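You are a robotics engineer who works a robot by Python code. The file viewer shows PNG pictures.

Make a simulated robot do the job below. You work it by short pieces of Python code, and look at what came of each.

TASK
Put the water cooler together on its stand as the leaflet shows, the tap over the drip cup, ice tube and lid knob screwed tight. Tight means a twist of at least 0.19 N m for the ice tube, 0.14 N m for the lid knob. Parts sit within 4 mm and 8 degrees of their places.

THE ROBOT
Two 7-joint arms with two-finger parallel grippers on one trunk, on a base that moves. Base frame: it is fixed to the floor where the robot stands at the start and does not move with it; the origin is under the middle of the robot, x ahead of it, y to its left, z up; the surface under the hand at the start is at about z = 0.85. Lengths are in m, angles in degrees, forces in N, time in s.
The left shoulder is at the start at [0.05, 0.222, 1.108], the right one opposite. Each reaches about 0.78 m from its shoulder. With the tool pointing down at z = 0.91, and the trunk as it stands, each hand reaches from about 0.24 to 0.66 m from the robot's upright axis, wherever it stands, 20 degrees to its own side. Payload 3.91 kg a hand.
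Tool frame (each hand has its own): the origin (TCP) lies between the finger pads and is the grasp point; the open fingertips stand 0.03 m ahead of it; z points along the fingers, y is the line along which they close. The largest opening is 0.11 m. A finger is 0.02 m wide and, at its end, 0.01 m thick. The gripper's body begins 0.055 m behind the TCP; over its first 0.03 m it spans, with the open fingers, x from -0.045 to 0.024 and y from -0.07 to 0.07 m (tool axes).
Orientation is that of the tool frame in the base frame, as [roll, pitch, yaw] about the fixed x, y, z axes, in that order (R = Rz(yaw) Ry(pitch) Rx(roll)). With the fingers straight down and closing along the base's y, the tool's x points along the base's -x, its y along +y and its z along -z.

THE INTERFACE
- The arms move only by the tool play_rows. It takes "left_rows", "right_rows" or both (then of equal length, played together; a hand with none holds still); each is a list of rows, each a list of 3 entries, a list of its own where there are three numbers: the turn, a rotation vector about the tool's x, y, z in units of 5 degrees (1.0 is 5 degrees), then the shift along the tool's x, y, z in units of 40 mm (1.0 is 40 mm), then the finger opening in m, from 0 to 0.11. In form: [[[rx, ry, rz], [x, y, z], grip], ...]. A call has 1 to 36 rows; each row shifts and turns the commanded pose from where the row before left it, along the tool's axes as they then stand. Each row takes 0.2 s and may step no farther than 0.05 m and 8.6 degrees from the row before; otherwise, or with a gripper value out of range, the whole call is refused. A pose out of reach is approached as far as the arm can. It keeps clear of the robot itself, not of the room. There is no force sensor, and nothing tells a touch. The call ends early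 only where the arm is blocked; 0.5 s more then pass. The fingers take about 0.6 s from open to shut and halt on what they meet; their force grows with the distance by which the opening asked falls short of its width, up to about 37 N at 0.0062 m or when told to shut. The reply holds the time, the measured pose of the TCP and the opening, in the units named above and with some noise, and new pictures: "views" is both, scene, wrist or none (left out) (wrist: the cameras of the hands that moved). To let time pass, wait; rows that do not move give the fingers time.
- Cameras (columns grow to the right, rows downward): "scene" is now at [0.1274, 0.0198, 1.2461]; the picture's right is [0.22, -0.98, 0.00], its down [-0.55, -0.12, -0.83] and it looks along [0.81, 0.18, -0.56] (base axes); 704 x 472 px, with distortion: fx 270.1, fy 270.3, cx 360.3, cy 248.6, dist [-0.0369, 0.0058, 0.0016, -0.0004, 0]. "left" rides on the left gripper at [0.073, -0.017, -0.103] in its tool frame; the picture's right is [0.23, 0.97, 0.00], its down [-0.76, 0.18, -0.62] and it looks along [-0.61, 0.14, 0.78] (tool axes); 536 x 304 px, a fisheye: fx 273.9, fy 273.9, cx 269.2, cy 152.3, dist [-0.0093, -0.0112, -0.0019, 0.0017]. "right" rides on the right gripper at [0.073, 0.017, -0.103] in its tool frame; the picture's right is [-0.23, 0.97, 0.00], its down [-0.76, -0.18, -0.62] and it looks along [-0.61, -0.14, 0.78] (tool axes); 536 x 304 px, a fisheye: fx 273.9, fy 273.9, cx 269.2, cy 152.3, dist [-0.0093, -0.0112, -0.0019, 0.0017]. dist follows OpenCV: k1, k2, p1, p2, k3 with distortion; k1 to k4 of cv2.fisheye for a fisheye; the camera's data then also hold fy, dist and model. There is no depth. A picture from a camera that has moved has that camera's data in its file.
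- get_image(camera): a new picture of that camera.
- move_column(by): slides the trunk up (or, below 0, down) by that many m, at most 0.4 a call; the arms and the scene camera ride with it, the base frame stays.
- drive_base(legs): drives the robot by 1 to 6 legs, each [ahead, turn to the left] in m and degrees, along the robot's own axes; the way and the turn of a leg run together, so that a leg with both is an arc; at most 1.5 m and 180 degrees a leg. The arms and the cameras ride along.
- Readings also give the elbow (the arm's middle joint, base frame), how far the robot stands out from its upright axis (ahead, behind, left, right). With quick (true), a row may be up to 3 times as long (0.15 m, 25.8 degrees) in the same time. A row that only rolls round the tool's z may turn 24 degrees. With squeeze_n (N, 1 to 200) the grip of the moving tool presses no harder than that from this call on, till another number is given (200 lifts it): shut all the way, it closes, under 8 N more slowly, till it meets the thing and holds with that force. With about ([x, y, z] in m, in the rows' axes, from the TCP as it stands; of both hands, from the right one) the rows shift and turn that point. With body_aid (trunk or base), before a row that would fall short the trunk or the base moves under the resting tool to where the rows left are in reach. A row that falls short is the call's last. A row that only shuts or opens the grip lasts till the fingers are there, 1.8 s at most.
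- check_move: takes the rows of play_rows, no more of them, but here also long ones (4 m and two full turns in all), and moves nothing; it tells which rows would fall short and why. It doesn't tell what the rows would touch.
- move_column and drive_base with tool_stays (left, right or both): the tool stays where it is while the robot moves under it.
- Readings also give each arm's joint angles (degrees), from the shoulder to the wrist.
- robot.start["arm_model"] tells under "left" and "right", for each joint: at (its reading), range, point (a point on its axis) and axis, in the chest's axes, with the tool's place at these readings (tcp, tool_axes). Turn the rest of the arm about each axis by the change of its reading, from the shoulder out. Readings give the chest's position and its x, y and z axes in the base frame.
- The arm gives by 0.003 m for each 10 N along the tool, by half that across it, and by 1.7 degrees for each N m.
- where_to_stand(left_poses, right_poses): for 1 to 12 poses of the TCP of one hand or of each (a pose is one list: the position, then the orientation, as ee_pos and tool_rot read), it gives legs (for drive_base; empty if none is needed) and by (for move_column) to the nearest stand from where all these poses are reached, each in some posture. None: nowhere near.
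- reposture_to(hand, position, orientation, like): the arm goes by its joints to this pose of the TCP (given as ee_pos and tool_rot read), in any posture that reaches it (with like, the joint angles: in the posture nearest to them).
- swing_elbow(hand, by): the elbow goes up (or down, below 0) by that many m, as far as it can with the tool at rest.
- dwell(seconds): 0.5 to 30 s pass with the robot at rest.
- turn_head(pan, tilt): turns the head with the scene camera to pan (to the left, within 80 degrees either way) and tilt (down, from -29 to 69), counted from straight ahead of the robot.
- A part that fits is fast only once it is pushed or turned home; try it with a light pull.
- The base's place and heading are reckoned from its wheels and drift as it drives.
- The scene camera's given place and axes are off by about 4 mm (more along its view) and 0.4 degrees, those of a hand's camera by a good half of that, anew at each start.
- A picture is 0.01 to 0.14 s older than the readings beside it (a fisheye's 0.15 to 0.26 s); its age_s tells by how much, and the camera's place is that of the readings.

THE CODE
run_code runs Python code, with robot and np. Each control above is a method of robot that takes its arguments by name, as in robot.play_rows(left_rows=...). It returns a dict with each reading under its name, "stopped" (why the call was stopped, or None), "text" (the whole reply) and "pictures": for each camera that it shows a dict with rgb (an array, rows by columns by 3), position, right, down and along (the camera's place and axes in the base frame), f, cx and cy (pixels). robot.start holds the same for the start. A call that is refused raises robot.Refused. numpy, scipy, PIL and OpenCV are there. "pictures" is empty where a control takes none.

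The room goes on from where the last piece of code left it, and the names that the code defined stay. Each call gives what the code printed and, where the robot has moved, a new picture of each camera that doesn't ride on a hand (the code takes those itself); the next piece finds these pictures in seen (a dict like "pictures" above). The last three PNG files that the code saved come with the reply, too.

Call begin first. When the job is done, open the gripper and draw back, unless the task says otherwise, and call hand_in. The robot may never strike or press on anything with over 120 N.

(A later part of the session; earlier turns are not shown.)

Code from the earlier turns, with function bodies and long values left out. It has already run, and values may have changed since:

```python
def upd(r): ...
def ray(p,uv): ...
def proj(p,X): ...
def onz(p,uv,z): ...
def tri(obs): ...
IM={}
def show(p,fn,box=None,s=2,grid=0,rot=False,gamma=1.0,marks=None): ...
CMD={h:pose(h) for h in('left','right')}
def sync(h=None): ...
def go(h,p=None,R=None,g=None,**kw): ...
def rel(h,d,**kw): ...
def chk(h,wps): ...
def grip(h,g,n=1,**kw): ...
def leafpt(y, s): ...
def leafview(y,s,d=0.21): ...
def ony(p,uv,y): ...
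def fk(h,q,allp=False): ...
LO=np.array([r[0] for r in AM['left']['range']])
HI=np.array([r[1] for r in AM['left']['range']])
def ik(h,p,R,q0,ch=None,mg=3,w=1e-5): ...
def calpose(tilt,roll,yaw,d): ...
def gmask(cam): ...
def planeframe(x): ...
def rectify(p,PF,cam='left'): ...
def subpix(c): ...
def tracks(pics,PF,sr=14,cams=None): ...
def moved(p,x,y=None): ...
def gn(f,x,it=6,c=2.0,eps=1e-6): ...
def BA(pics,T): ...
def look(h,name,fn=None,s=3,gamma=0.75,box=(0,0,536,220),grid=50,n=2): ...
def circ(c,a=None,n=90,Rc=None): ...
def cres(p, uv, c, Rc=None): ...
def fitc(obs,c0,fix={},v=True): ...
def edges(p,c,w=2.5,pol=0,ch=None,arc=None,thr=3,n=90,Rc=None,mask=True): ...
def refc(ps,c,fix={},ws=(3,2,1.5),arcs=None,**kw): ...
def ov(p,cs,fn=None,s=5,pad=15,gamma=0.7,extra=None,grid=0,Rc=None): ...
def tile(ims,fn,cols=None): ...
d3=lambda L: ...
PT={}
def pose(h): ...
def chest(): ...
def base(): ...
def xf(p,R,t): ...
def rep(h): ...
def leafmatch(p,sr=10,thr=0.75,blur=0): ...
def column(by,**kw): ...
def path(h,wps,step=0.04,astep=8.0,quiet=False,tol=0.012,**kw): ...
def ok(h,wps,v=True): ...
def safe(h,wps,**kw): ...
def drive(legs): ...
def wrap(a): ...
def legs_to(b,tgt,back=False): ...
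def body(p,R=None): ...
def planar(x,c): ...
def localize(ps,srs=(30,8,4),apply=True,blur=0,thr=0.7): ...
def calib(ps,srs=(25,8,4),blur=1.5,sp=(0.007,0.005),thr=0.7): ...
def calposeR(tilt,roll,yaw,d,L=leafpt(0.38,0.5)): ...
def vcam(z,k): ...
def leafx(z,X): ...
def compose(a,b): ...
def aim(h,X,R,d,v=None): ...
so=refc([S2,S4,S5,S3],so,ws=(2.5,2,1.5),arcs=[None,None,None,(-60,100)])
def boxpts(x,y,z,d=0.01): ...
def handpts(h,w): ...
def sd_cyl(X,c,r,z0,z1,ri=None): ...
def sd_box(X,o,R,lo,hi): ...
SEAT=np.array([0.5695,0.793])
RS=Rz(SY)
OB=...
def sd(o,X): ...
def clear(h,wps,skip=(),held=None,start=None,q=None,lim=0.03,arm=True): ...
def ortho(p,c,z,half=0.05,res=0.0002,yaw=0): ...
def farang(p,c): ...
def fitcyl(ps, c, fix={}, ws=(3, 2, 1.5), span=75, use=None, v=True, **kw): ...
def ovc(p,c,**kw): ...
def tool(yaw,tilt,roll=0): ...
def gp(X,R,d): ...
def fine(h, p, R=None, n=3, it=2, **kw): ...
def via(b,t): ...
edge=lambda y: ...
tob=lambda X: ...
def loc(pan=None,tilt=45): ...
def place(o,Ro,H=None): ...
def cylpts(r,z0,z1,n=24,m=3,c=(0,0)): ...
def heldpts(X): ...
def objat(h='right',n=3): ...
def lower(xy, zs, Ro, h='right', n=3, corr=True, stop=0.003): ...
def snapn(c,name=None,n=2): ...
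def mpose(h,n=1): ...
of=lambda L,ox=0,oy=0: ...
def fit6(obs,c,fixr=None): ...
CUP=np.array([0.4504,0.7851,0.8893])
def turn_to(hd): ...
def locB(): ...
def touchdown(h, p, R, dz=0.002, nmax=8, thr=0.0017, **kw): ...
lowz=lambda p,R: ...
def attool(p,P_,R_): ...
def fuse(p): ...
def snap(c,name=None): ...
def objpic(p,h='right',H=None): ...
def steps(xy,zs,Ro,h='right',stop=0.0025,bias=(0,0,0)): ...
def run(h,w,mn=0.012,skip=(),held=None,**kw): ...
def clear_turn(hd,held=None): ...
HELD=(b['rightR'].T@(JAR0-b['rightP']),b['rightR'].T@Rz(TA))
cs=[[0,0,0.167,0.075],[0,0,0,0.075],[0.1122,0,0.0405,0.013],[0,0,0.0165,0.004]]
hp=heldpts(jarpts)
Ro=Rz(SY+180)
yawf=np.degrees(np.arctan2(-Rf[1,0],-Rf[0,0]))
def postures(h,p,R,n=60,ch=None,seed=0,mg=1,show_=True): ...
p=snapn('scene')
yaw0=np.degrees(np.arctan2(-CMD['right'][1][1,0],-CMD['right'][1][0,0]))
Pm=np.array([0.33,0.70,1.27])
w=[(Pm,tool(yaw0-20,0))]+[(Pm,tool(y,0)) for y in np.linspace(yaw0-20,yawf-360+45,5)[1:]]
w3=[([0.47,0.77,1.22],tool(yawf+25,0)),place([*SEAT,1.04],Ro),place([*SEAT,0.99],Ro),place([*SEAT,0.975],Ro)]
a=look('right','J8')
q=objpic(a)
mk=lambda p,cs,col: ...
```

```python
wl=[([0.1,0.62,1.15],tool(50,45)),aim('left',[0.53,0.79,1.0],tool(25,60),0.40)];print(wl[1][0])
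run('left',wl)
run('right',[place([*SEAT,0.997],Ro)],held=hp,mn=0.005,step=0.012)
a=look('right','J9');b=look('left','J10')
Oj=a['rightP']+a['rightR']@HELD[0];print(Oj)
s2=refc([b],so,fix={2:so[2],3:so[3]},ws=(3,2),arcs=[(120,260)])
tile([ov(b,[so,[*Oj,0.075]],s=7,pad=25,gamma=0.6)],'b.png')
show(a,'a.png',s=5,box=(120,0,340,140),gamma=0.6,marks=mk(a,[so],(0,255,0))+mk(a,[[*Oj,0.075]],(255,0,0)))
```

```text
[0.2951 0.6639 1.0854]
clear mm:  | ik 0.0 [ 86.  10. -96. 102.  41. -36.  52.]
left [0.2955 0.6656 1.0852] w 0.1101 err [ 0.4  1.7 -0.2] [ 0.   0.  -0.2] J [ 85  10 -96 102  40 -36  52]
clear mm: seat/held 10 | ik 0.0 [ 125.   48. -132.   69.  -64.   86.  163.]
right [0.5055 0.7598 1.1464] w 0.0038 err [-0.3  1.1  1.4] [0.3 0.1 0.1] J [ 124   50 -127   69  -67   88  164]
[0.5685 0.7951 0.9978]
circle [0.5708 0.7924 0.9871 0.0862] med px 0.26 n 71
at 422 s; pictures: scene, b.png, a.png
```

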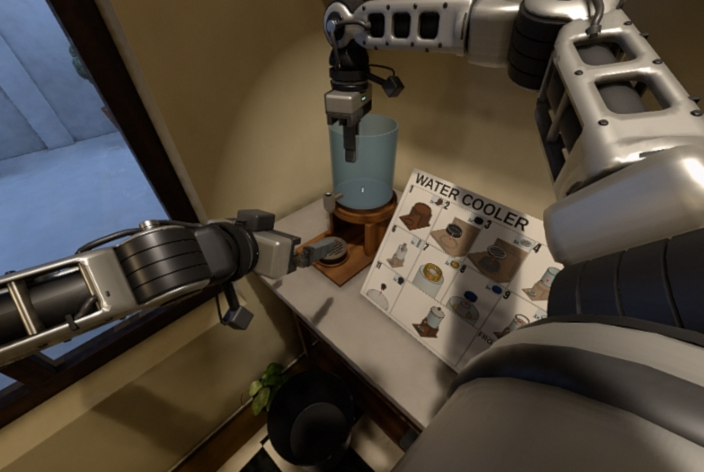

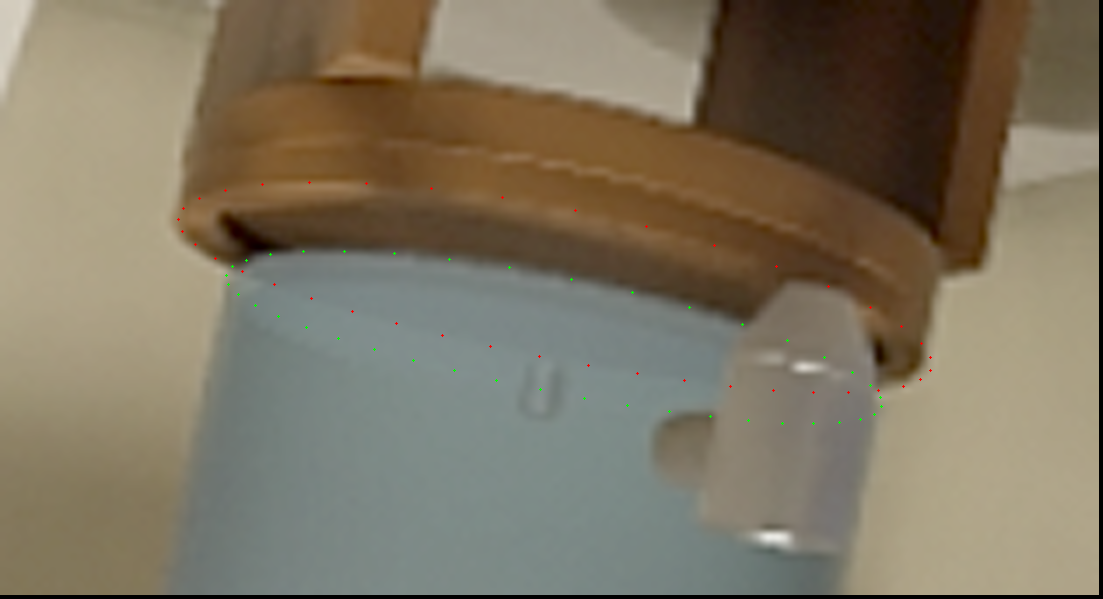

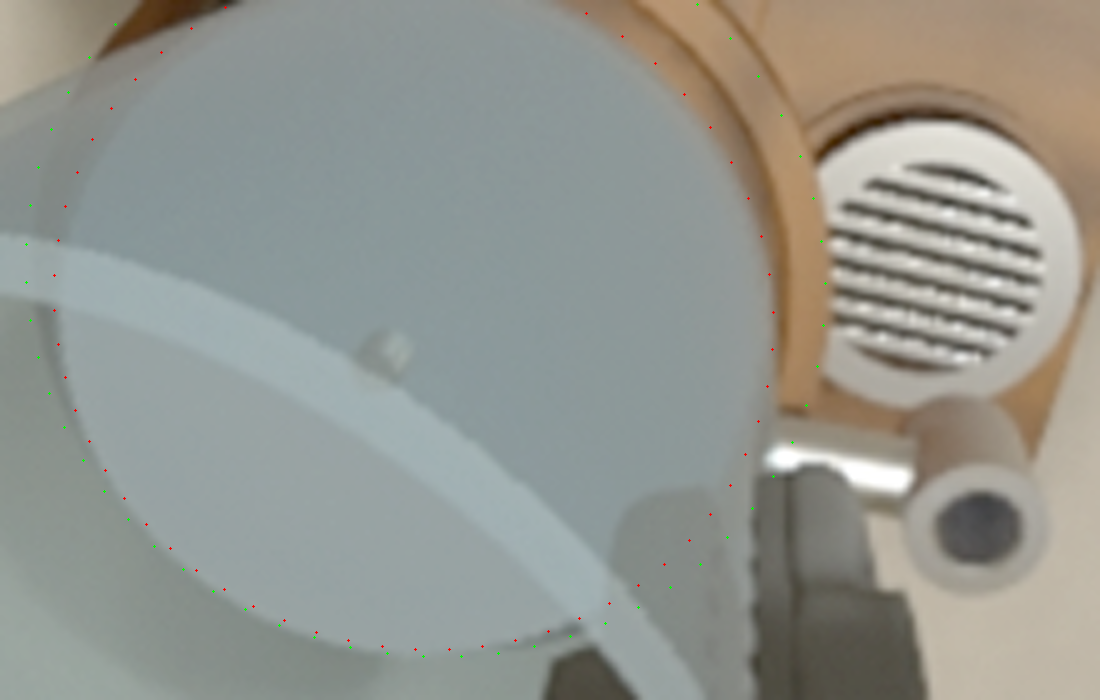

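```python
tg=SEAT+[0.0006,-0.0008]
p=steps(tg,[0.991,0.986,0.982,0.979,0.977,0.975,0.973],Ro,bias=(0,0,0.0008),stop=0.002)
b=look('left','J11');ov(b,[so],'b.png',s=7,pad=25,gamma=0.6)
```

```text
z 0.9910 err [-0.6  2.4  0.3] [0.3 0.1 0.1] w 0.0038
z 0.9860 err [ 0.   1.1 -0.7] [0.2 0.1 0.1] w 0.0038
z 0.9820 err [-1.5  1.7  2.1] [ 0.6 -0.2  0.1] w 0.0038
held up at 0.9841
at 425 s; pictures: scene, b.png
```

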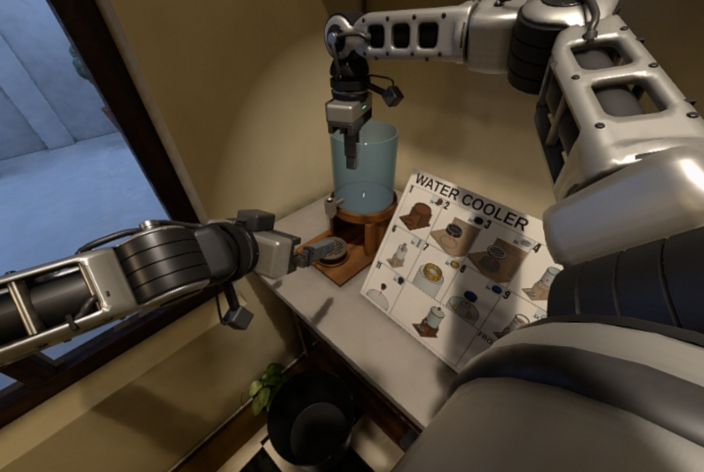

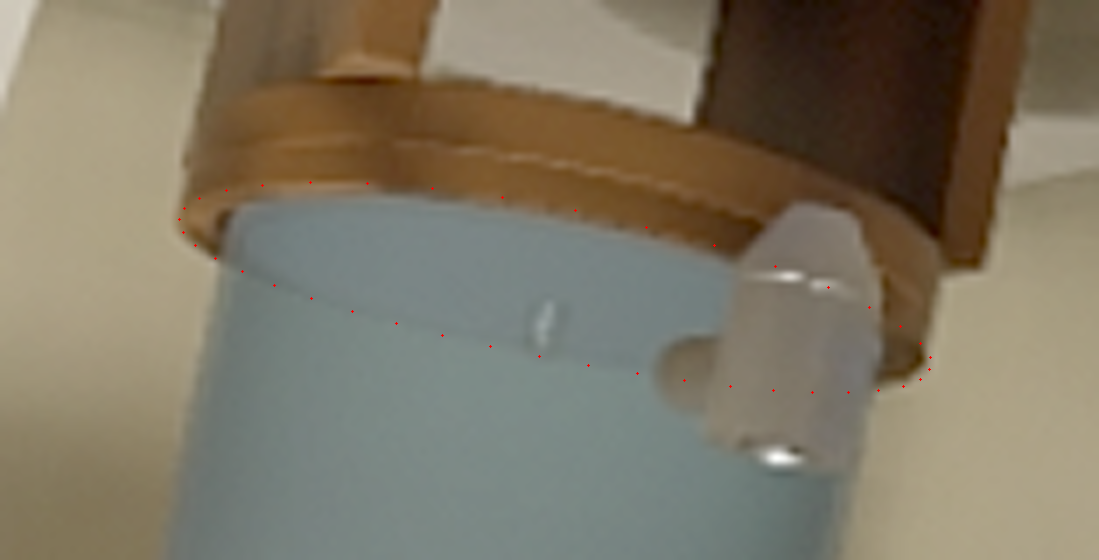

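```python
go('right',*place([*tg,0.985],Ro),quiet=True)
tg=SEAT+[0.0,-0.003]
p=steps(tg,[0.986,0.984,0.982,0.980,0.978,0.976],Ro,bias=(0,0,0.0008),stop=0.003)
b2=look('left','J12');tile([show(q,None,s=6,box=(190,10,340,100),gamma=0.6) for q in(IM['J11'],b2)],'a.png')
```

```text
z 0.9860 err [ 0.6  1.6 -0. ] [-0.1 -0.1  0.1] w 0.0038
z 0.9840 err [ 0.5  1.3 -0.1] [-0.1 -0.1  0.1] w 0.0038
z 0.9820 err [-0.6  1.1 -0.4] [-0.1 -0.1  0.1] w 0.0038
z 0.9800 err [-0.   0.2  0.4] [-0.1 -0.1  0.1] w 0.0038
z 0.9780 err [-0.2  0.7  1.7] [ 0.  -0.2  0.1] w 0.0038
z 0.9760 err [-0.4  0.8  3.6] [ 0.  -0.1  0.1] w 0.0038
held up at 0.9796
at 432 s; pictures: scene, a.png
```

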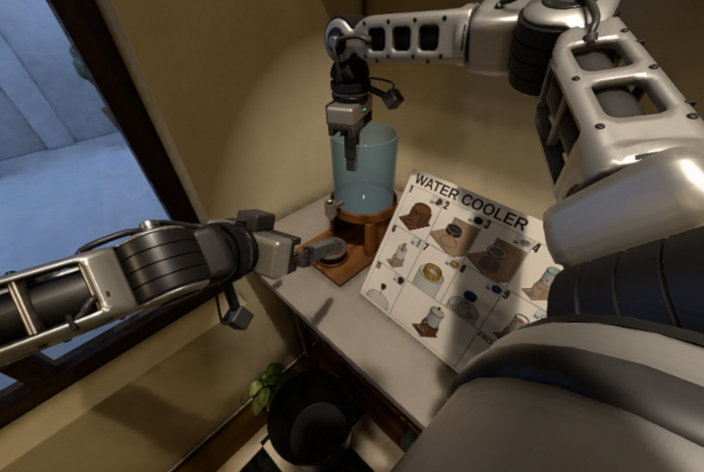

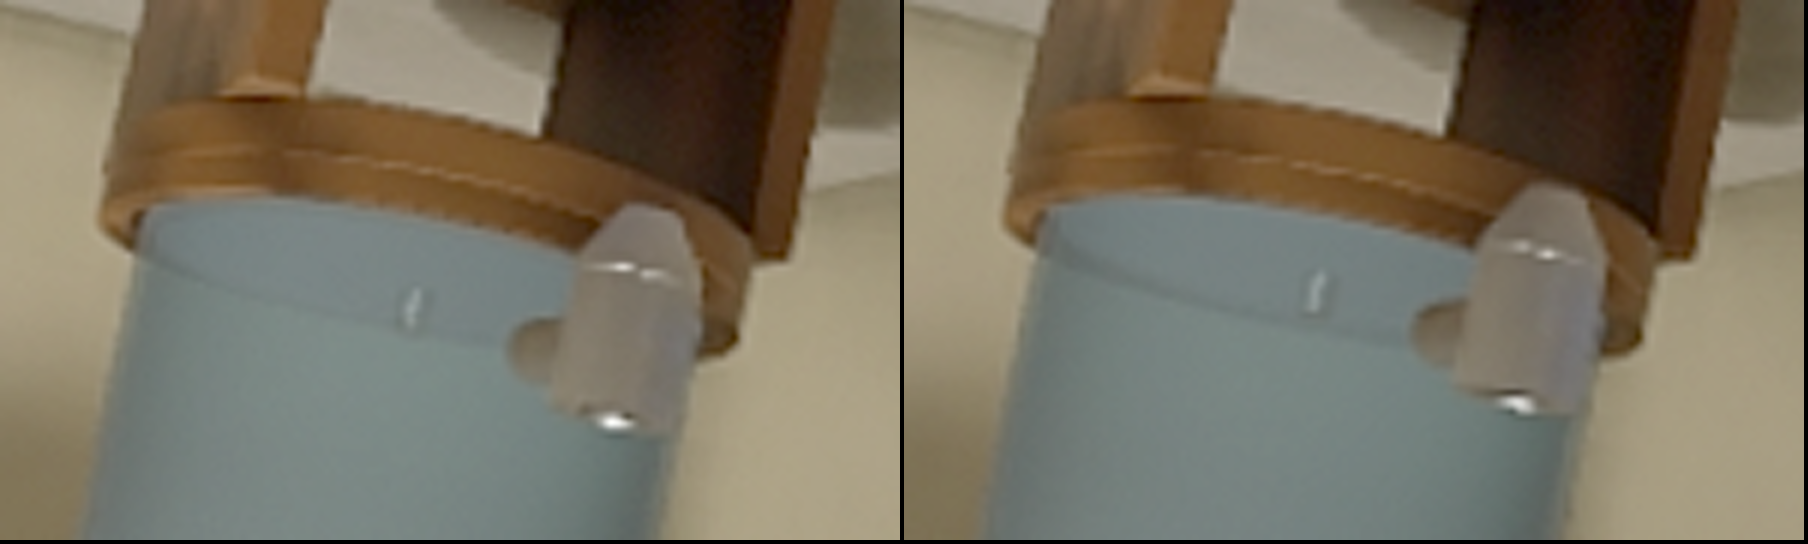

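```python
go('right',*place([*tg,0.9785],Ro),quiet=True)
grip('right',0.04)
OB['jar']=('c',SEAT,0.075,0.98,1.147,0.071);OB['tap']=('c',SEAT-0.1122*RS[:2,0],0.013,0.975,1.022)
run('right',[(CMD['right'][0]+[0,0,0.065],None)],step=0.015)
grip('right',0.11);a=look('right','J13')
w=[([0.50,0.76,1.22],tool(yawf+60,0)),([0.47,0.76,1.23],tool(yawf+130,0)),([0.46,0.76,1.23],tool(yawf+190,0)),([0.47,0.77,1.23],tool(yawf+245,5))]
run('right',w);b=look('right','J14');c=look('left','J15')
jr=refc([a,b],[*SEAT,1.147,0.075],fix={3:0.0753},ws=(3,2,1.5))
tapg=[*(SEAT-0.1122*RS[:2,0]),1.021,0.013]
tile([show(q,None,s=3,box=(60,0,480,200),gamma=0.7,marks=mk(q,[jr,tapg,so],(255,0,0))) for q in(a,b)],'b.png',1)
```

```text
grip right 0.0395
clear mm: jar/fing 16 | ik 0.0 [ 127.   48. -125.   66.  -66.   95.  163.]
right [0.5059 0.755  1.1926] w 0.0395 err [ 0.2 -0.6  1.1] [ 0.2 -0.1  0.1] J [ 127   48 -125   66  -67   95  163]
grip right 0.11
clear mm:  | ik 0.0 [ 120.   43. -106.   62.  -78.  105.  -77.]
right [0.4695 0.7693 1.2313] w 0.11 err [-0.5 -0.7  1.3] [ 0.2 -0.2  0.1] J [ 119   43 -104   62  -79  106  -76]
circle [0.5688 0.7922 1.1488 0.0753] med px 0.19 n 96
at 445 s; pictures: scene, b.png
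```

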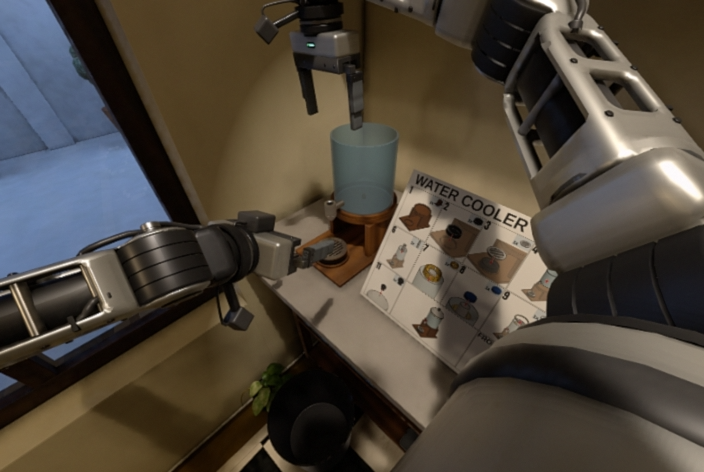

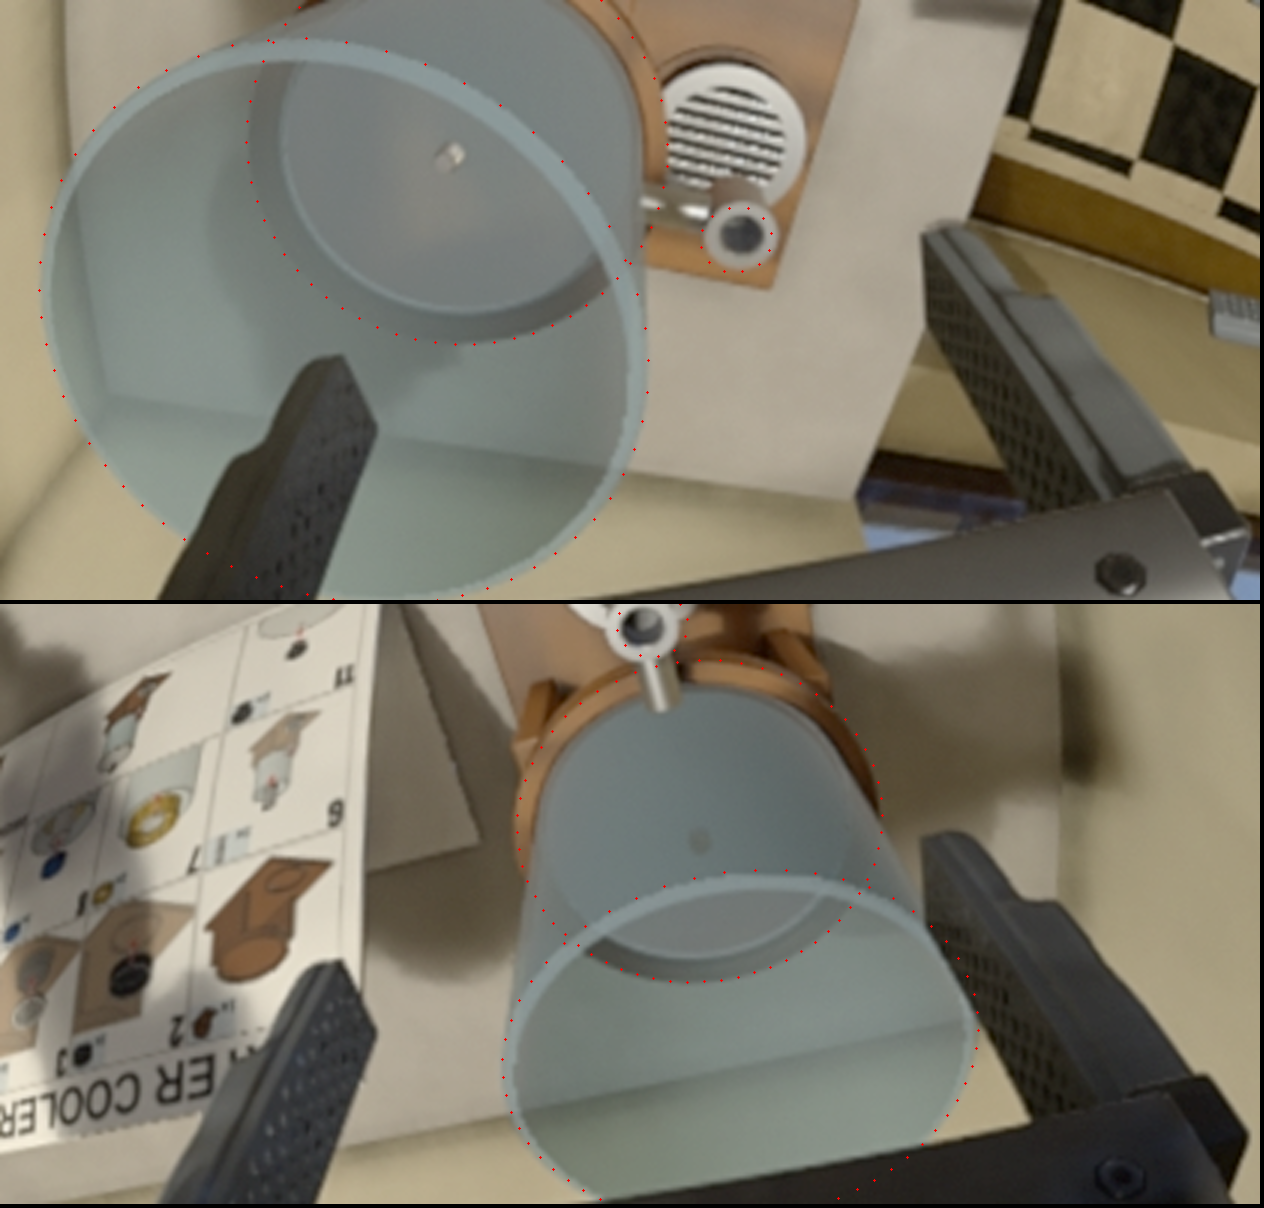

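```python
JAR=jr.copy();OB['jar']=('c',SEAT,0.0755,0.98,1.149,0.071)
def tuckL(): run('left',[([0.1,0.62,1.17],tool(55,40)),body([0.33,0.22,1.24],tool(0,25))])
tuckL()
run('right',[([0.38,0.70,1.24],tool(40,15)),body([0.36,-0.2,1.24],tool(-20,25))])
assert clear_turn(15)>0.03
turn_to(15);p=loc(pan=10)
OB['handle']=('c',(0.59,-0.04),0.03,0.85,0.905)
w=[([0.58,-0.08,1.16],tool(0,10)),aim('right',[0.595,-0.035,0.89],tool(80,10),0.24)];print(w[1][0]);run('right',w);look('right','H6','a.png',box=(100,0,436,160),s=4)
w=[aim('right',[0.595,-0.035,0.885],tool(90,42),0.22)];print(w[0][0]);run('right',w);look('right','H7','b.png',box=(100,0,436,160),s=4)
```

```text
clear mm:  | ik 0.0 [ 120.   64.  -78.  133.  104. -101.   71.]
left [-0.107   0.5759  1.2388] w 0.1101 err [ 0.8  0.7 -1.2] [ 0.  -0.   0.1] J [ 120   63  -77  133  104 -101   72]
clear mm:  | ik 0.0 [132.  52. -95. 126. -78.  99. -88.]
right [0.3109 0.6074 1.2402] w 0.11 err [-1.2  0.4  0.2] [ 0.3 -0.2  0.2] J [132  52 -95 126 -78  99 -88]
turn clear: leaflet/rightfing 95, shelf/rightarm 111, leaflet/rightarm 151, leaflet/rightbody 179
drive None  [ 0.1108  0.2435 14.3453]
loc dx,dy mm [-0.619  -0.2085] deg 1.765 n 266 med 0.07
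base [ 0.1102  0.2431 16.1103]
[ 0.5881 -0.0617  1.0098]
clear mm: tube/fing -10, tube/body 22 | ik 0.0693 [ -34.  146.  -28.  105. -163.  -32. -120.]
Traceback (most recent call last):
  File "code80", line 9, in <module>
    w=[([0.58,-0.08,1.16],tool(0,10)),aim('right',[0.595,-0.035,0.89],tool(80,10),0.24)];print(w[1][0]);run('right',w);look('right','H6','a.png',box=(100,0,436,160),s=4)
                                                                                                        ~~~^^^^^^^^^^^
  File "code67", line 11, in run
    if d<mn: raise RuntimeError('too close')
             ^^^^^^^^^^^^^^^^^^^^^^^^^^^^^^^
RuntimeError: too close
at 456 s; pictures: scene
```

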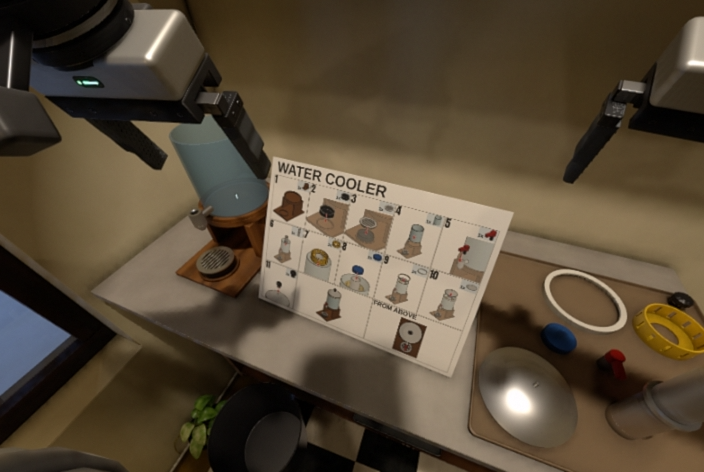

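```python
w=[([0.55,-0.05,1.18],tool(-30,10)),aim('right',[0.496,-0.043,0.97],tool(-60,5),0.32)];print(w[1][0]);run('right',w);a=look('right','U4','a.png',box=(100,0,436,200),s=4)
w=[([0.50,-0.1,1.16],tool(-100,-15)),aim('right',[0.496,-0.043,0.95],tool(-100,-50),0.3)];print(w[1][0]);clear('right',w);print(ok('right',w))
```

```text
[0.4786 0.0044 1.1644]
clear mm:  | ik 0.0 [ 130.   84. -103.  131.  -73.  110.  -55.]
right [0.4778 0.0038 1.165 ] w 0.11 err [-0.8 -0.6  0.6] [-0.   0.  -0.1] J [123  84 -96 132 -73 110 -54]
[ 0.482  -0.1629  1.0851]
clear mm:  | ik 0.0 [ 132.  124. -110.   96.  -59.  102.  -77.]
True
at 459 s; pictures: scene, a.png
```

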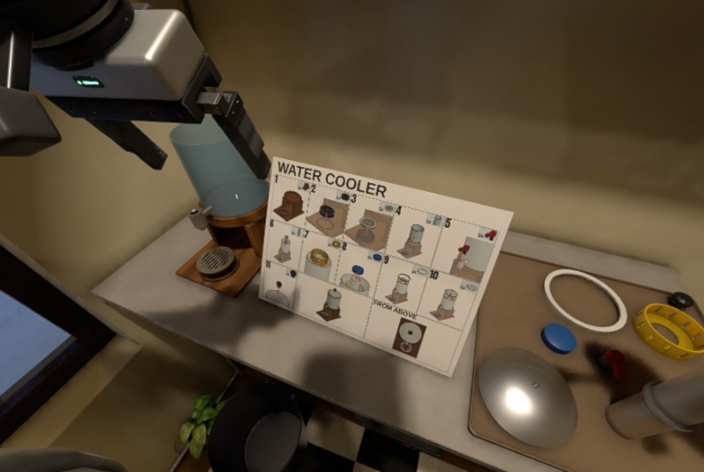

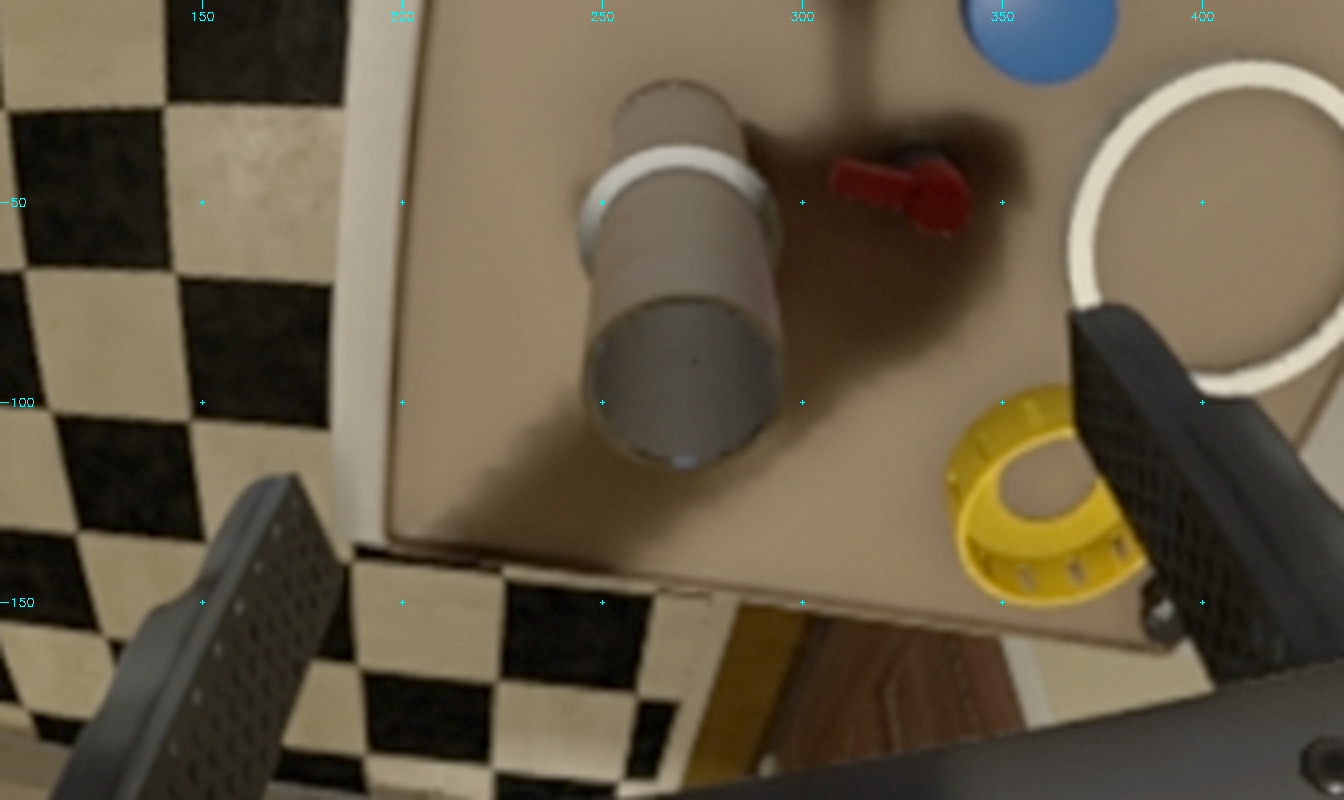

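```python
run('right',w);b=look('right','U5','b.png',box=(100,0,436,200),s=4)
d4=lambda L,x0=100,y0=0:np.array(L,float)/4+[x0-.375,y0-.375]
U4=IM['U4']
tt=fitc([(U4,d4([(583,380),(610,320),(680,294),(755,320),(784,380),(750,448),(682,472),(615,448)])),(IM['T1'],d3([(262,298),(315,254),(385,288),(300,364)])),(IM['J1'],d3([(1068,80),(1145,157),(1238,72),(1100,15)]))],PT['tube'])
tt=refc([U4,b,IM['J1']],tt,ws=(2,1.5))
ov(b,[tt,[*tt[:2],0.855,tt[3]],[*tt[:2],0.955,0.031]],'a.png',s=5)
```

```text
clear mm:  | ik 0.0 [ 132.  124. -110.   96.  -59.  102.  -77.]
right [ 0.4806 -0.1617  1.0831] w 0.11 err [-1.3  1.2 -2. ] [ 0.3 -0.2 -0. ] J [ 127  124 -109   96  -57   99  -79]
circle [ 0.4958 -0.0447  1.0392  0.0243] med px 0.64 n 16
circle [ 0.4952 -0.0447  1.0401  0.024 ] med px 0.42 n 176
at 462 s; pictures: scene, b.png, a.png
```

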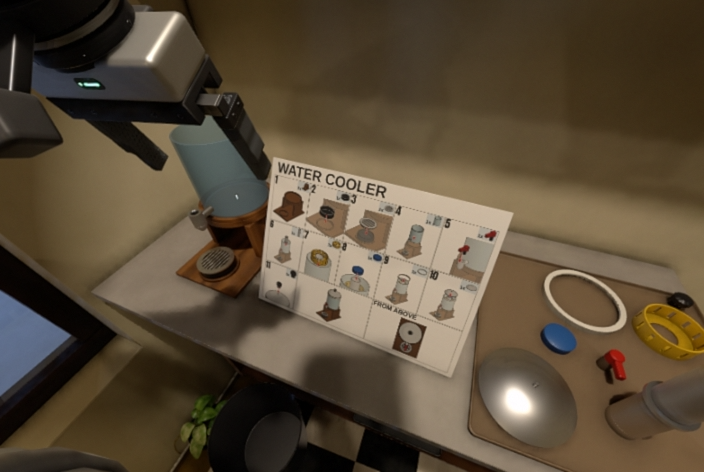

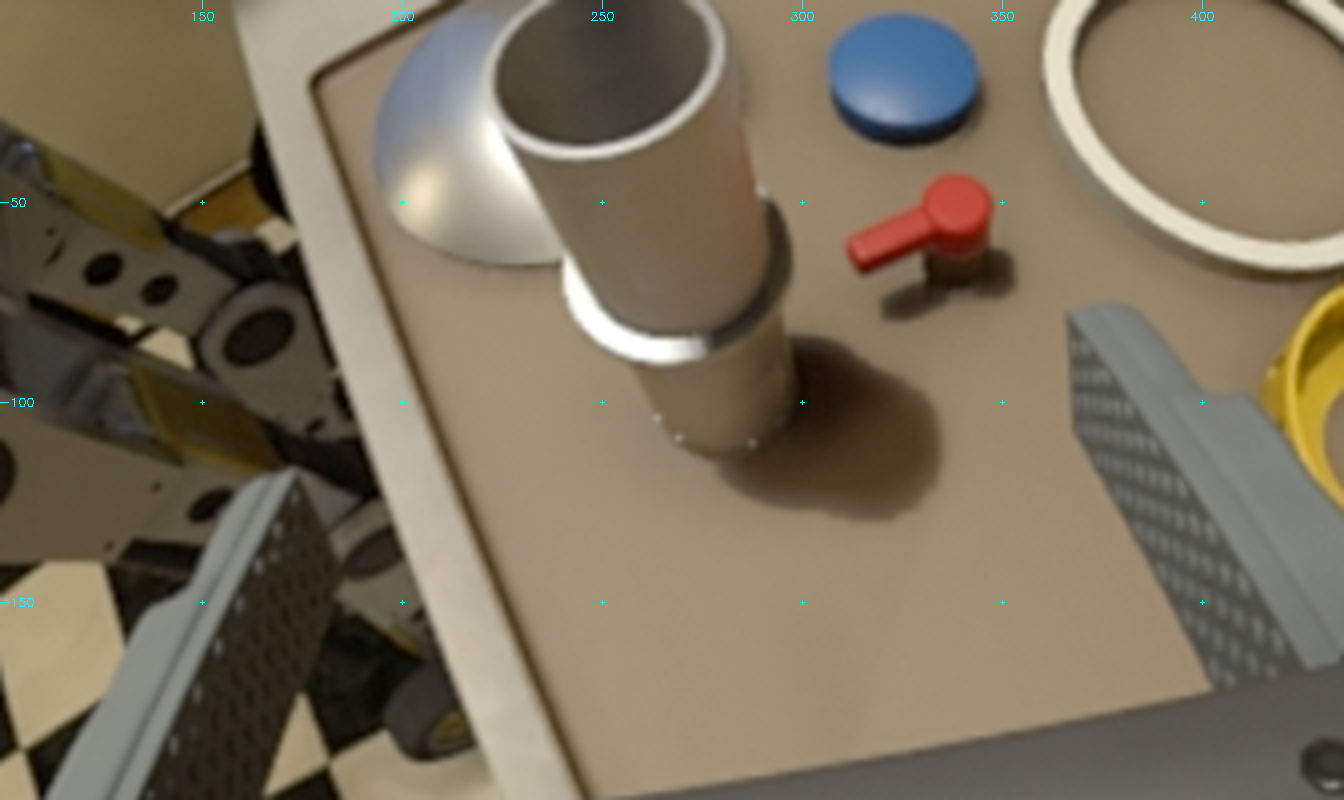

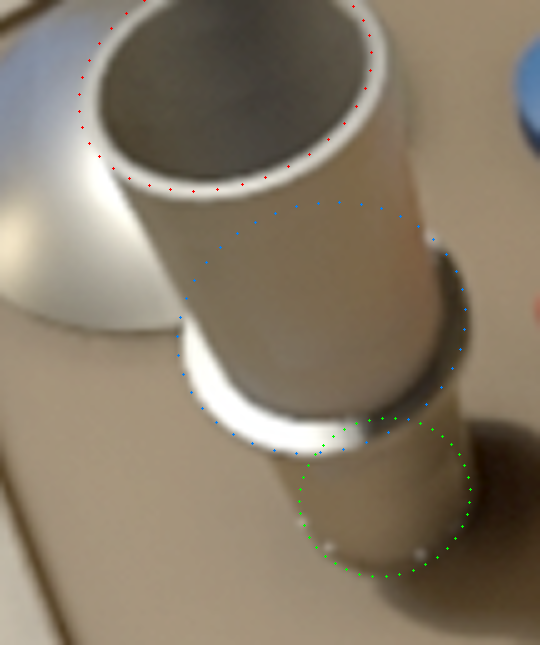

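```python
OB['tube']=('c',tt[:2],0.025,0.85,1.041)
TUBE0=np.array([0.4957,-0.0447,0.855]);R=tool(-70,0);G=TUBE0+[0,0,0.17]
run('right',[([0.49,-0.12,1.13],tool(-85,-20)),(G+[0,0,0.07],R,0.085)])
run('right',[(G,R)],step=0.015)
grip('right',0,squeeze_n=25)
a=look('right','U6');HELD=(a['rightR'].T@(TUBE0-a['rightP']),a['rightR'].T);print(HELD[0])
del OB['tube'];tubepts=np.vstack([cylpts(0.0245,0,0.185,m=8,n=12),cylpts(0.031,0.094,0.1,m=2,n=12)]);hp=heldpts(tubepts)
run('right',[(G+[0,0,0.02],R)],step=0.01)
b=look('right','U7')
run('right',[([0.50,-0.205,G[2]+0.02],R)],held=hp,step=0.02)
p=steps([0.50,-0.205],[0.861,0.857,0.855,0.853,0.851],CMD['right'][1]@HELD[1],stop=0.0017)
tile([show(q,None,s=3,box=(130,0,410,220),gamma=0.7) for q in(a,b)],'a.png')
```

```text
clear mm: tube/fing 29 | ik 0.0 [ 120.   96. -107.  128.  -84.  102.  -61.]
right [ 0.4941 -0.0443  1.0946] w 0.0851 err [-1.6  0.4 -0.4] [0.1 0.4 0.1] J [107  96 -94 128 -83 101 -61]
clear mm: tube/fing 17 | ik 0.0 [ 100.   97. -103.  129.  -93.   88.  -62.]
right [ 0.4948 -0.0441  1.0248] w 0.0851 err [-0.9  0.6 -0.2] [0.2 0.4 0.1] J [  98   97 -101  129  -93   88  -62]
grip right 0.0494
[-0.0017  0.0007  0.1696]
clear mm:  | ik 0.0 [100.  97. -99. 129. -90.  92. -62.]
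right [ 0.4951 -0.0442  1.0456] w 0.0494 err [-0.6  0.5  0.6] [ 0.2 -0.   0.2] J [100  97 -98 129 -90  92 -62]
clear mm: tray/held 20, table/held 25 | ik 0.0 [ 99. 111. -96. 109. -92.  94. -96.]
right [ 0.4995 -0.205   1.0441] w 0.0494 err [-0.5 -0.  -0.9] [ 0.2 -0.   0.2] J [103 112 -99 109 -93  95 -97]
z 0.8610 err [-1.1  0.7 -0.2] [0.2 0.1 0.2] w 0.0494
z 0.8570 err [-0.7  0.8  0. ] [0.2 0.1 0.2] w 0.0494
z 0.8550 err [-1.   1.9  0.7] [0.2 0.1 0.2] w 0.0494
z 0.8530 err [-1.   1.8  2.6] [0.1 0.1 0.2] w 0.0494
held up at 0.8556
at 476 s; pictures: scene, a.png
```

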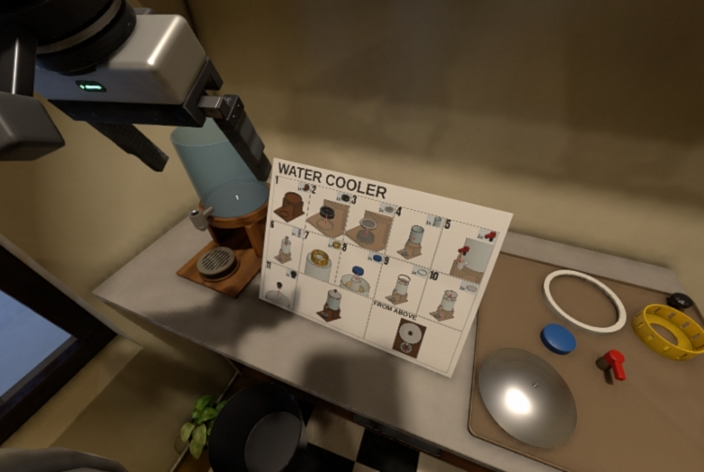

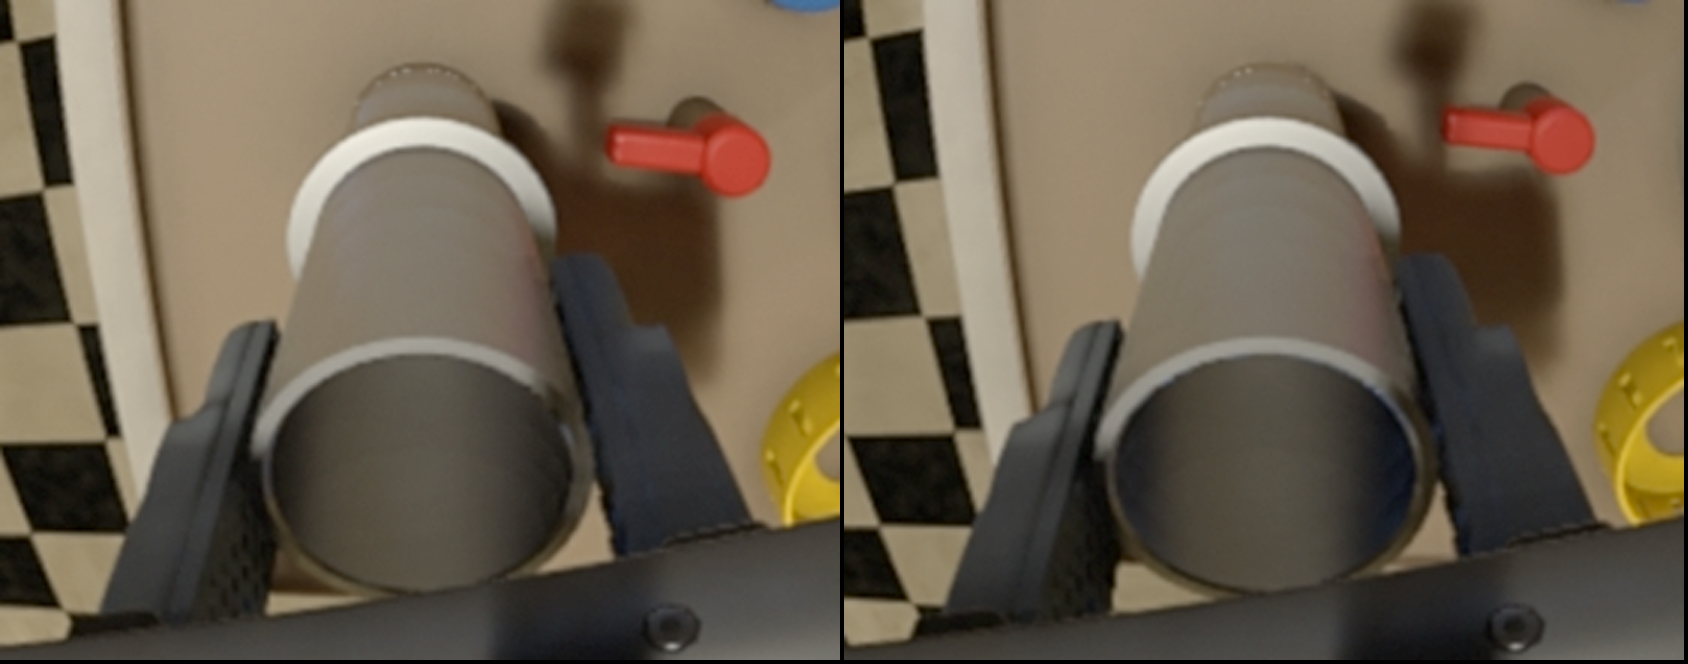

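```python
go('right',*place([0.50,-0.205,0.855],CMD['right'][1]@HELD[1]),quiet=True)
grip('right',0.09)
OB['tube']=('c',(0.499,-0.204),0.025,0.85,1.041)
run('right',[(CMD['right'][0]+[0,0,0.08],None)],step=0.015)
w=[([0.54,-0.08,1.13],tool(-30,5),0.11),aim('right',[0.595,-0.035,0.89],tool(0,5),0.22)];print(w[1][0]);run('right',w);a=look('right','H6')
w=[aim('right',[0.595,-0.035,0.885],tool(-70,35),0.21)];print(w[0][0]);run('right',w);b=look('right','H7')
w=[aim('right',[0.595,-0.035,0.885],tool(10,35),0.21)];print(w[0][0]);run('right',w);c=look('right','H8')
def crop(p,X,hw=50,s=6,**kw):
    u,v=proj(p,X);return show(p,None,box=(int(u)-hw,int(v)-hw,int(u)+hw,int(v)+hw),s=s,**kw)
tile([crop(q,[0.59,-0.037,0.885],s=6,hw=48,grid=10,gamma=0.7) for q in(a,b,c)],'b.png')
```

```text
grip right 0.0894
clear mm: tube/fing 20 | ik 0.0 [107. 110. -91. 108. -91. 107. -96.]
right [ 0.4977 -0.2028  1.1023] w 0.0894 err [-1.   0.8 -2.3] [0.2 0.1 0.1] J [103 110 -88 108 -90 105 -96]
[ 0.5863 -0.0344  0.9935]
clear mm:  | ik 0.0 [  89.   83. -100.  112.  -98.   76. -134.]
right [ 0.5847 -0.0346  0.9923] w 0.1101 err [-1.6 -0.2 -1.2] [0.1 0.2 0.1] J [  85   83  -95  112  -98   77 -134]
[0.5773 0.0131 0.9645]
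clear mm:  | ik 0.0 [  76.   60.  -98.  116. -125.  105.  -36.]
right [0.5753 0.0159 0.9648] w 0.1101 err [-2.   2.9  0.3] [ 0.1  0.  -0.2] J [  82   59 -104  116 -123  102  -33]
[ 0.5446 -0.0441  0.9645]
clear mm:  | ik 0.0 [  78.  103. -109.  133. -143.   43. -120.]
right [ 0.5439 -0.0432  0.9648] w 0.1101 err [-0.7  0.9  0.3] [ 0.  -0.2  0.1] J [  78  103 -109  134 -143   43 -120]
at 488 s; pictures: scene, b.png
```

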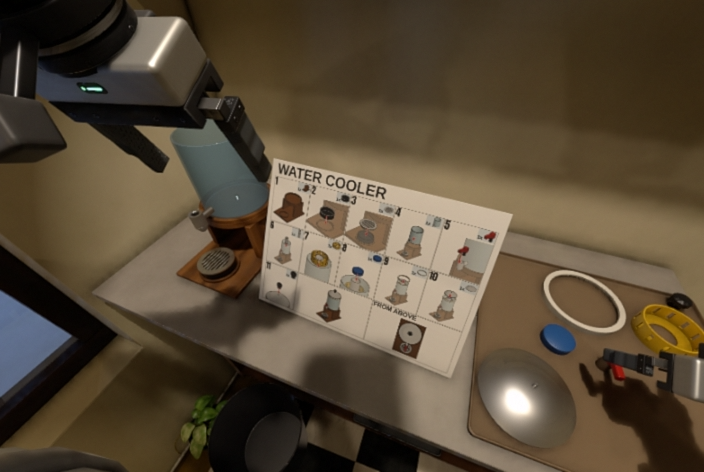

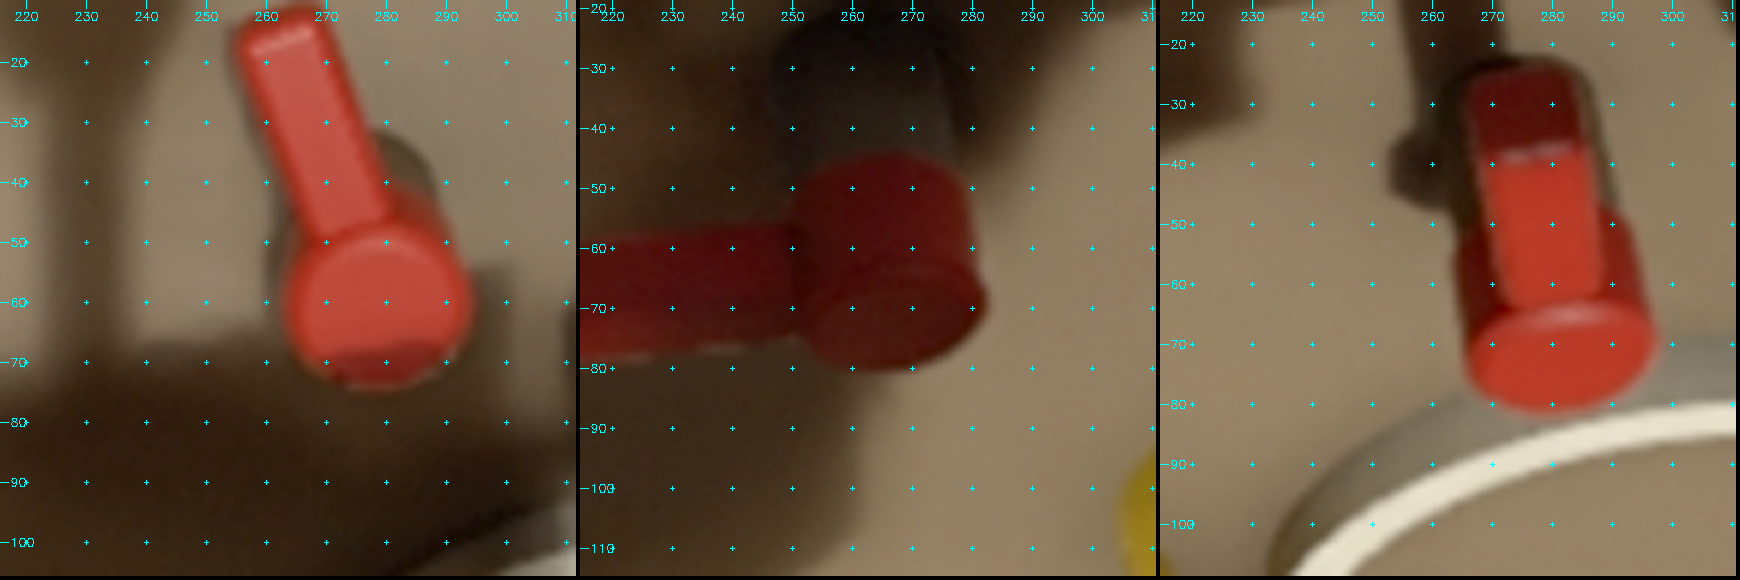

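```python
H6,H7,H8=IM['H6'],IM['H7'],IM['H8']
ht=fitc([(H6,[(263,61),(279,47.5),(294.5,60.5),(279,74.5),(268,71.5),(290,70.5)]),(H7,[(251.5,73),(264,80.7),(282.5,68.5),(276,77.5),(267,62)]),(H8,[(266,74),(279,81.3),(297.5,69.5),(283,63),(291,78)])],[0.6,-0.035,0.9,0.012])
hb=fitc([(H7,[(250.3,53),(256,46.3),(265,44),(274,46),(279.5,53)]),(H6,[(283,40.5),(289,45.5)]),(H8,[(263.3,57),(290,48)])],[*ht[:2],0.88,0.012],fix={0:ht[0],1:ht[1]})
hf=fitc([(H7,[(246.7,29),(252,22.5)]),(H6,[(278,31),(286,36)]),(H8,[(262,29),(272,22.5),(284,24)])],[*ht[:2],0.855,0.012],fix={0:ht[0],1:ht[1]})
lt,e=tri([(H6,(262,15.5)),(H8,(278,37.7))]);print('lever tip top',lt,e)
lb,e=tri([(H6,(261.5,11.5)),(H8,(275,24.5))]);print('lever tip bottom',lb,e)
zt=ht[2]-0.001
for p,uv in[(H6,[(254,17),(265.5,47),(270,12),(281.5,44)]),(IM['U6'],np.array([(610,127),(700,138),(610,165),(700,178)])/3+[129.67,-.33])]:
    X=onz(p,uv,zt-0.002);d=(X[0]+X[2]-X[1]-X[3]);print(np.degrees(np.arctan2(d[1],d[0])),np.linalg.norm(X[0]-X[2]),np.degrees(np.arctan2(*((X[0]+X[2])/2-ht[:3])[1::-1])))
tile([ortho(q,ht,ht[2],yaw=0) for q in(H6,IM['U6'],IM['U5'])],'a.png')
```

```text
circle [ 0.5897 -0.0255  0.8973  0.0117] med px 0.38 n 16
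circle [ 0.5897 -0.0255  0.8806  0.0111] med px 0.26 n 9
circle [ 0.5897 -0.0255  0.8556  0.0109] med px 0.47 n 7
lever tip top [ 0.5516 -0.0288  0.8962] [array([ 0.9, -0.5]), array([-1.1,  0.4])]
lever tip bottom [ 0.5512 -0.029   0.885 ] [array([ 0.9, -0.5]), array([-1.1,  0.4])]
-174.50847568076142 0.01193047944287101 -174.14427567364973
-176.34917907866088 0.012063118308473848 -174.43160454613243
at 488 s; pictures: a.png
```

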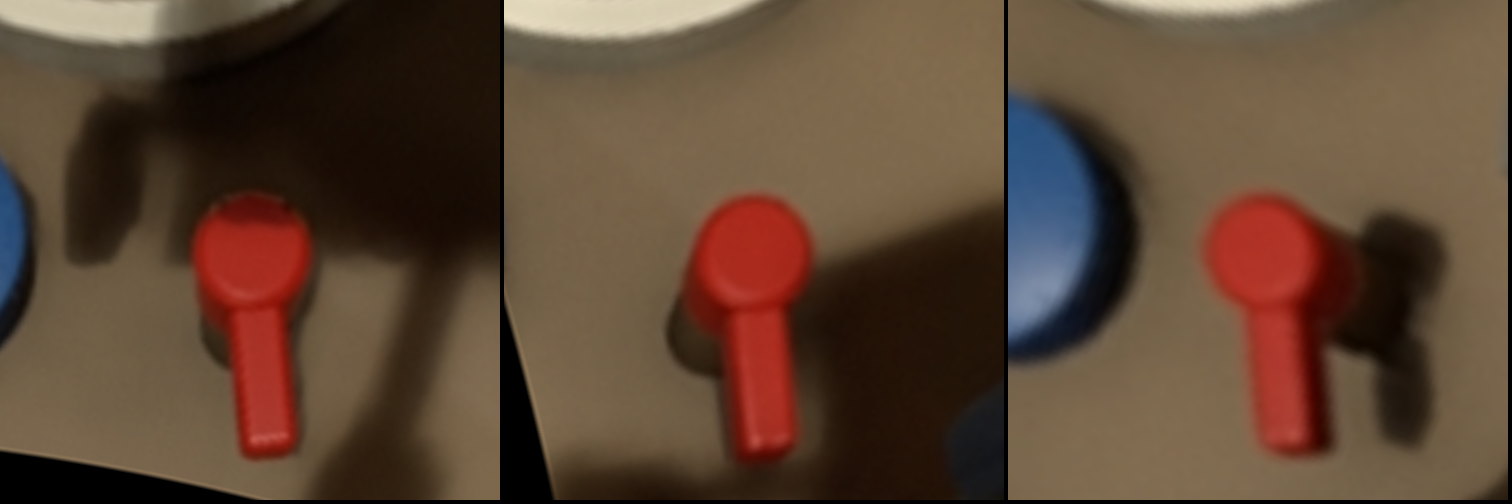

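```python
H0=np.array([0.5897,-0.0255,0.880]);OB['handle']=('c',H0[:2],0.0117,0.85,0.898)
R=tool(5.3,22);G=gp(H0+[0,0,0.012],R,0.0235);print(G,lowz(G,R))
run('right',[(G+[0,0,0.04],R,0.05)]);a=look('right','H9')
h2=refc([a],ht,fix={2:0.8975},ch=[1,-1,0],pol=-1,arcs=[(-90,100)],ws=(3,2));print(a['rightP']-a['cmd'][0])
run('right',[(G,R)],step=0.012,mn=0.008);b=look('right','H10')
h3=refc([b],ht,fix={2:0.8975},ch=[1,-1,0],pol=-1,arcs=[(-90,100)],ws=(3,2));print(b['rightP']-b['cmd'][0],b['rightR'].T@(h3[:3]-b['rightP']),R.T@(np.r_[H0[:2],0.8975]-G))
tile([crop(q,[0.585,-0.025,0.89],s=4,hw=90,gamma=0.7,marks=mk(q,[ht],(0,255,0))) for q in(a,b)],'a.png')
```

```text
[ 0.5809 -0.0263  0.9138] 0.8822272390111567
clear mm: handle/fing 28 | ik 0.0 [  82.   89. -105.  122. -122.   57. -125.]
right [ 0.5794 -0.0242  0.9533] w 0.084 err [-1.6  2.1 -0.5] [-0.   0.3 -0.1] J [  80   88 -102  123 -122   57 -124]
circle [ 0.5874 -0.0257  0.8975  0.0115] med px 0.31 n 72
[-0.0009  0.0023 -0.0003]
clear mm: handle/fing 13, blue/fing 23, tray/fing 27 | ik 0.0 [  75.   85. -106.  119. -128.   51. -120.]
right [ 0.5794 -0.0263  0.9141] w 0.0501 err [-1.5  0.   0.3] [ 0.1  0.2 -0.3] J [  74   85 -105  119 -128   51 -120]
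Traceback (most recent call last):
  File "code86", line 7, in <module>
    h3=refc([b],ht,fix={2:0.8975},ch=[1,-1,0],pol=-1,arcs=[(-90,100)],ws=(3,2));print(b['rightP']-b['cmd'][0],b['rightR'].T@(h3[:3]-b['rightP']),R.T@(np.r_[H0[:2],0.8975]-G))
  File "code21", line 66, in refc
    c=fitc(obs,c,fix,v=(w==ws[-1]))
  File "code21", line 40, in fitc
    s=least_squares(f,c0[fr],loss='soft_l1',f_scale=0.4,x_scale=0.001,diff_step=None);c=c0.copy();c[fr]=s.x
  File "code21", line 39, in f
    c=c0.copy();c[fr]=x;return np.concatenate([cres(p,uv,c) for p,uv in obs if len(uv)])
                               ~~~~~~~~~~~~~~^^^^^^^^^^^^^^^^^^^^^^^^^^^^^^^^^^^^^^^^^^^
ValueError: need at least one array to concatenate
at 491 s; pictures: scene
```

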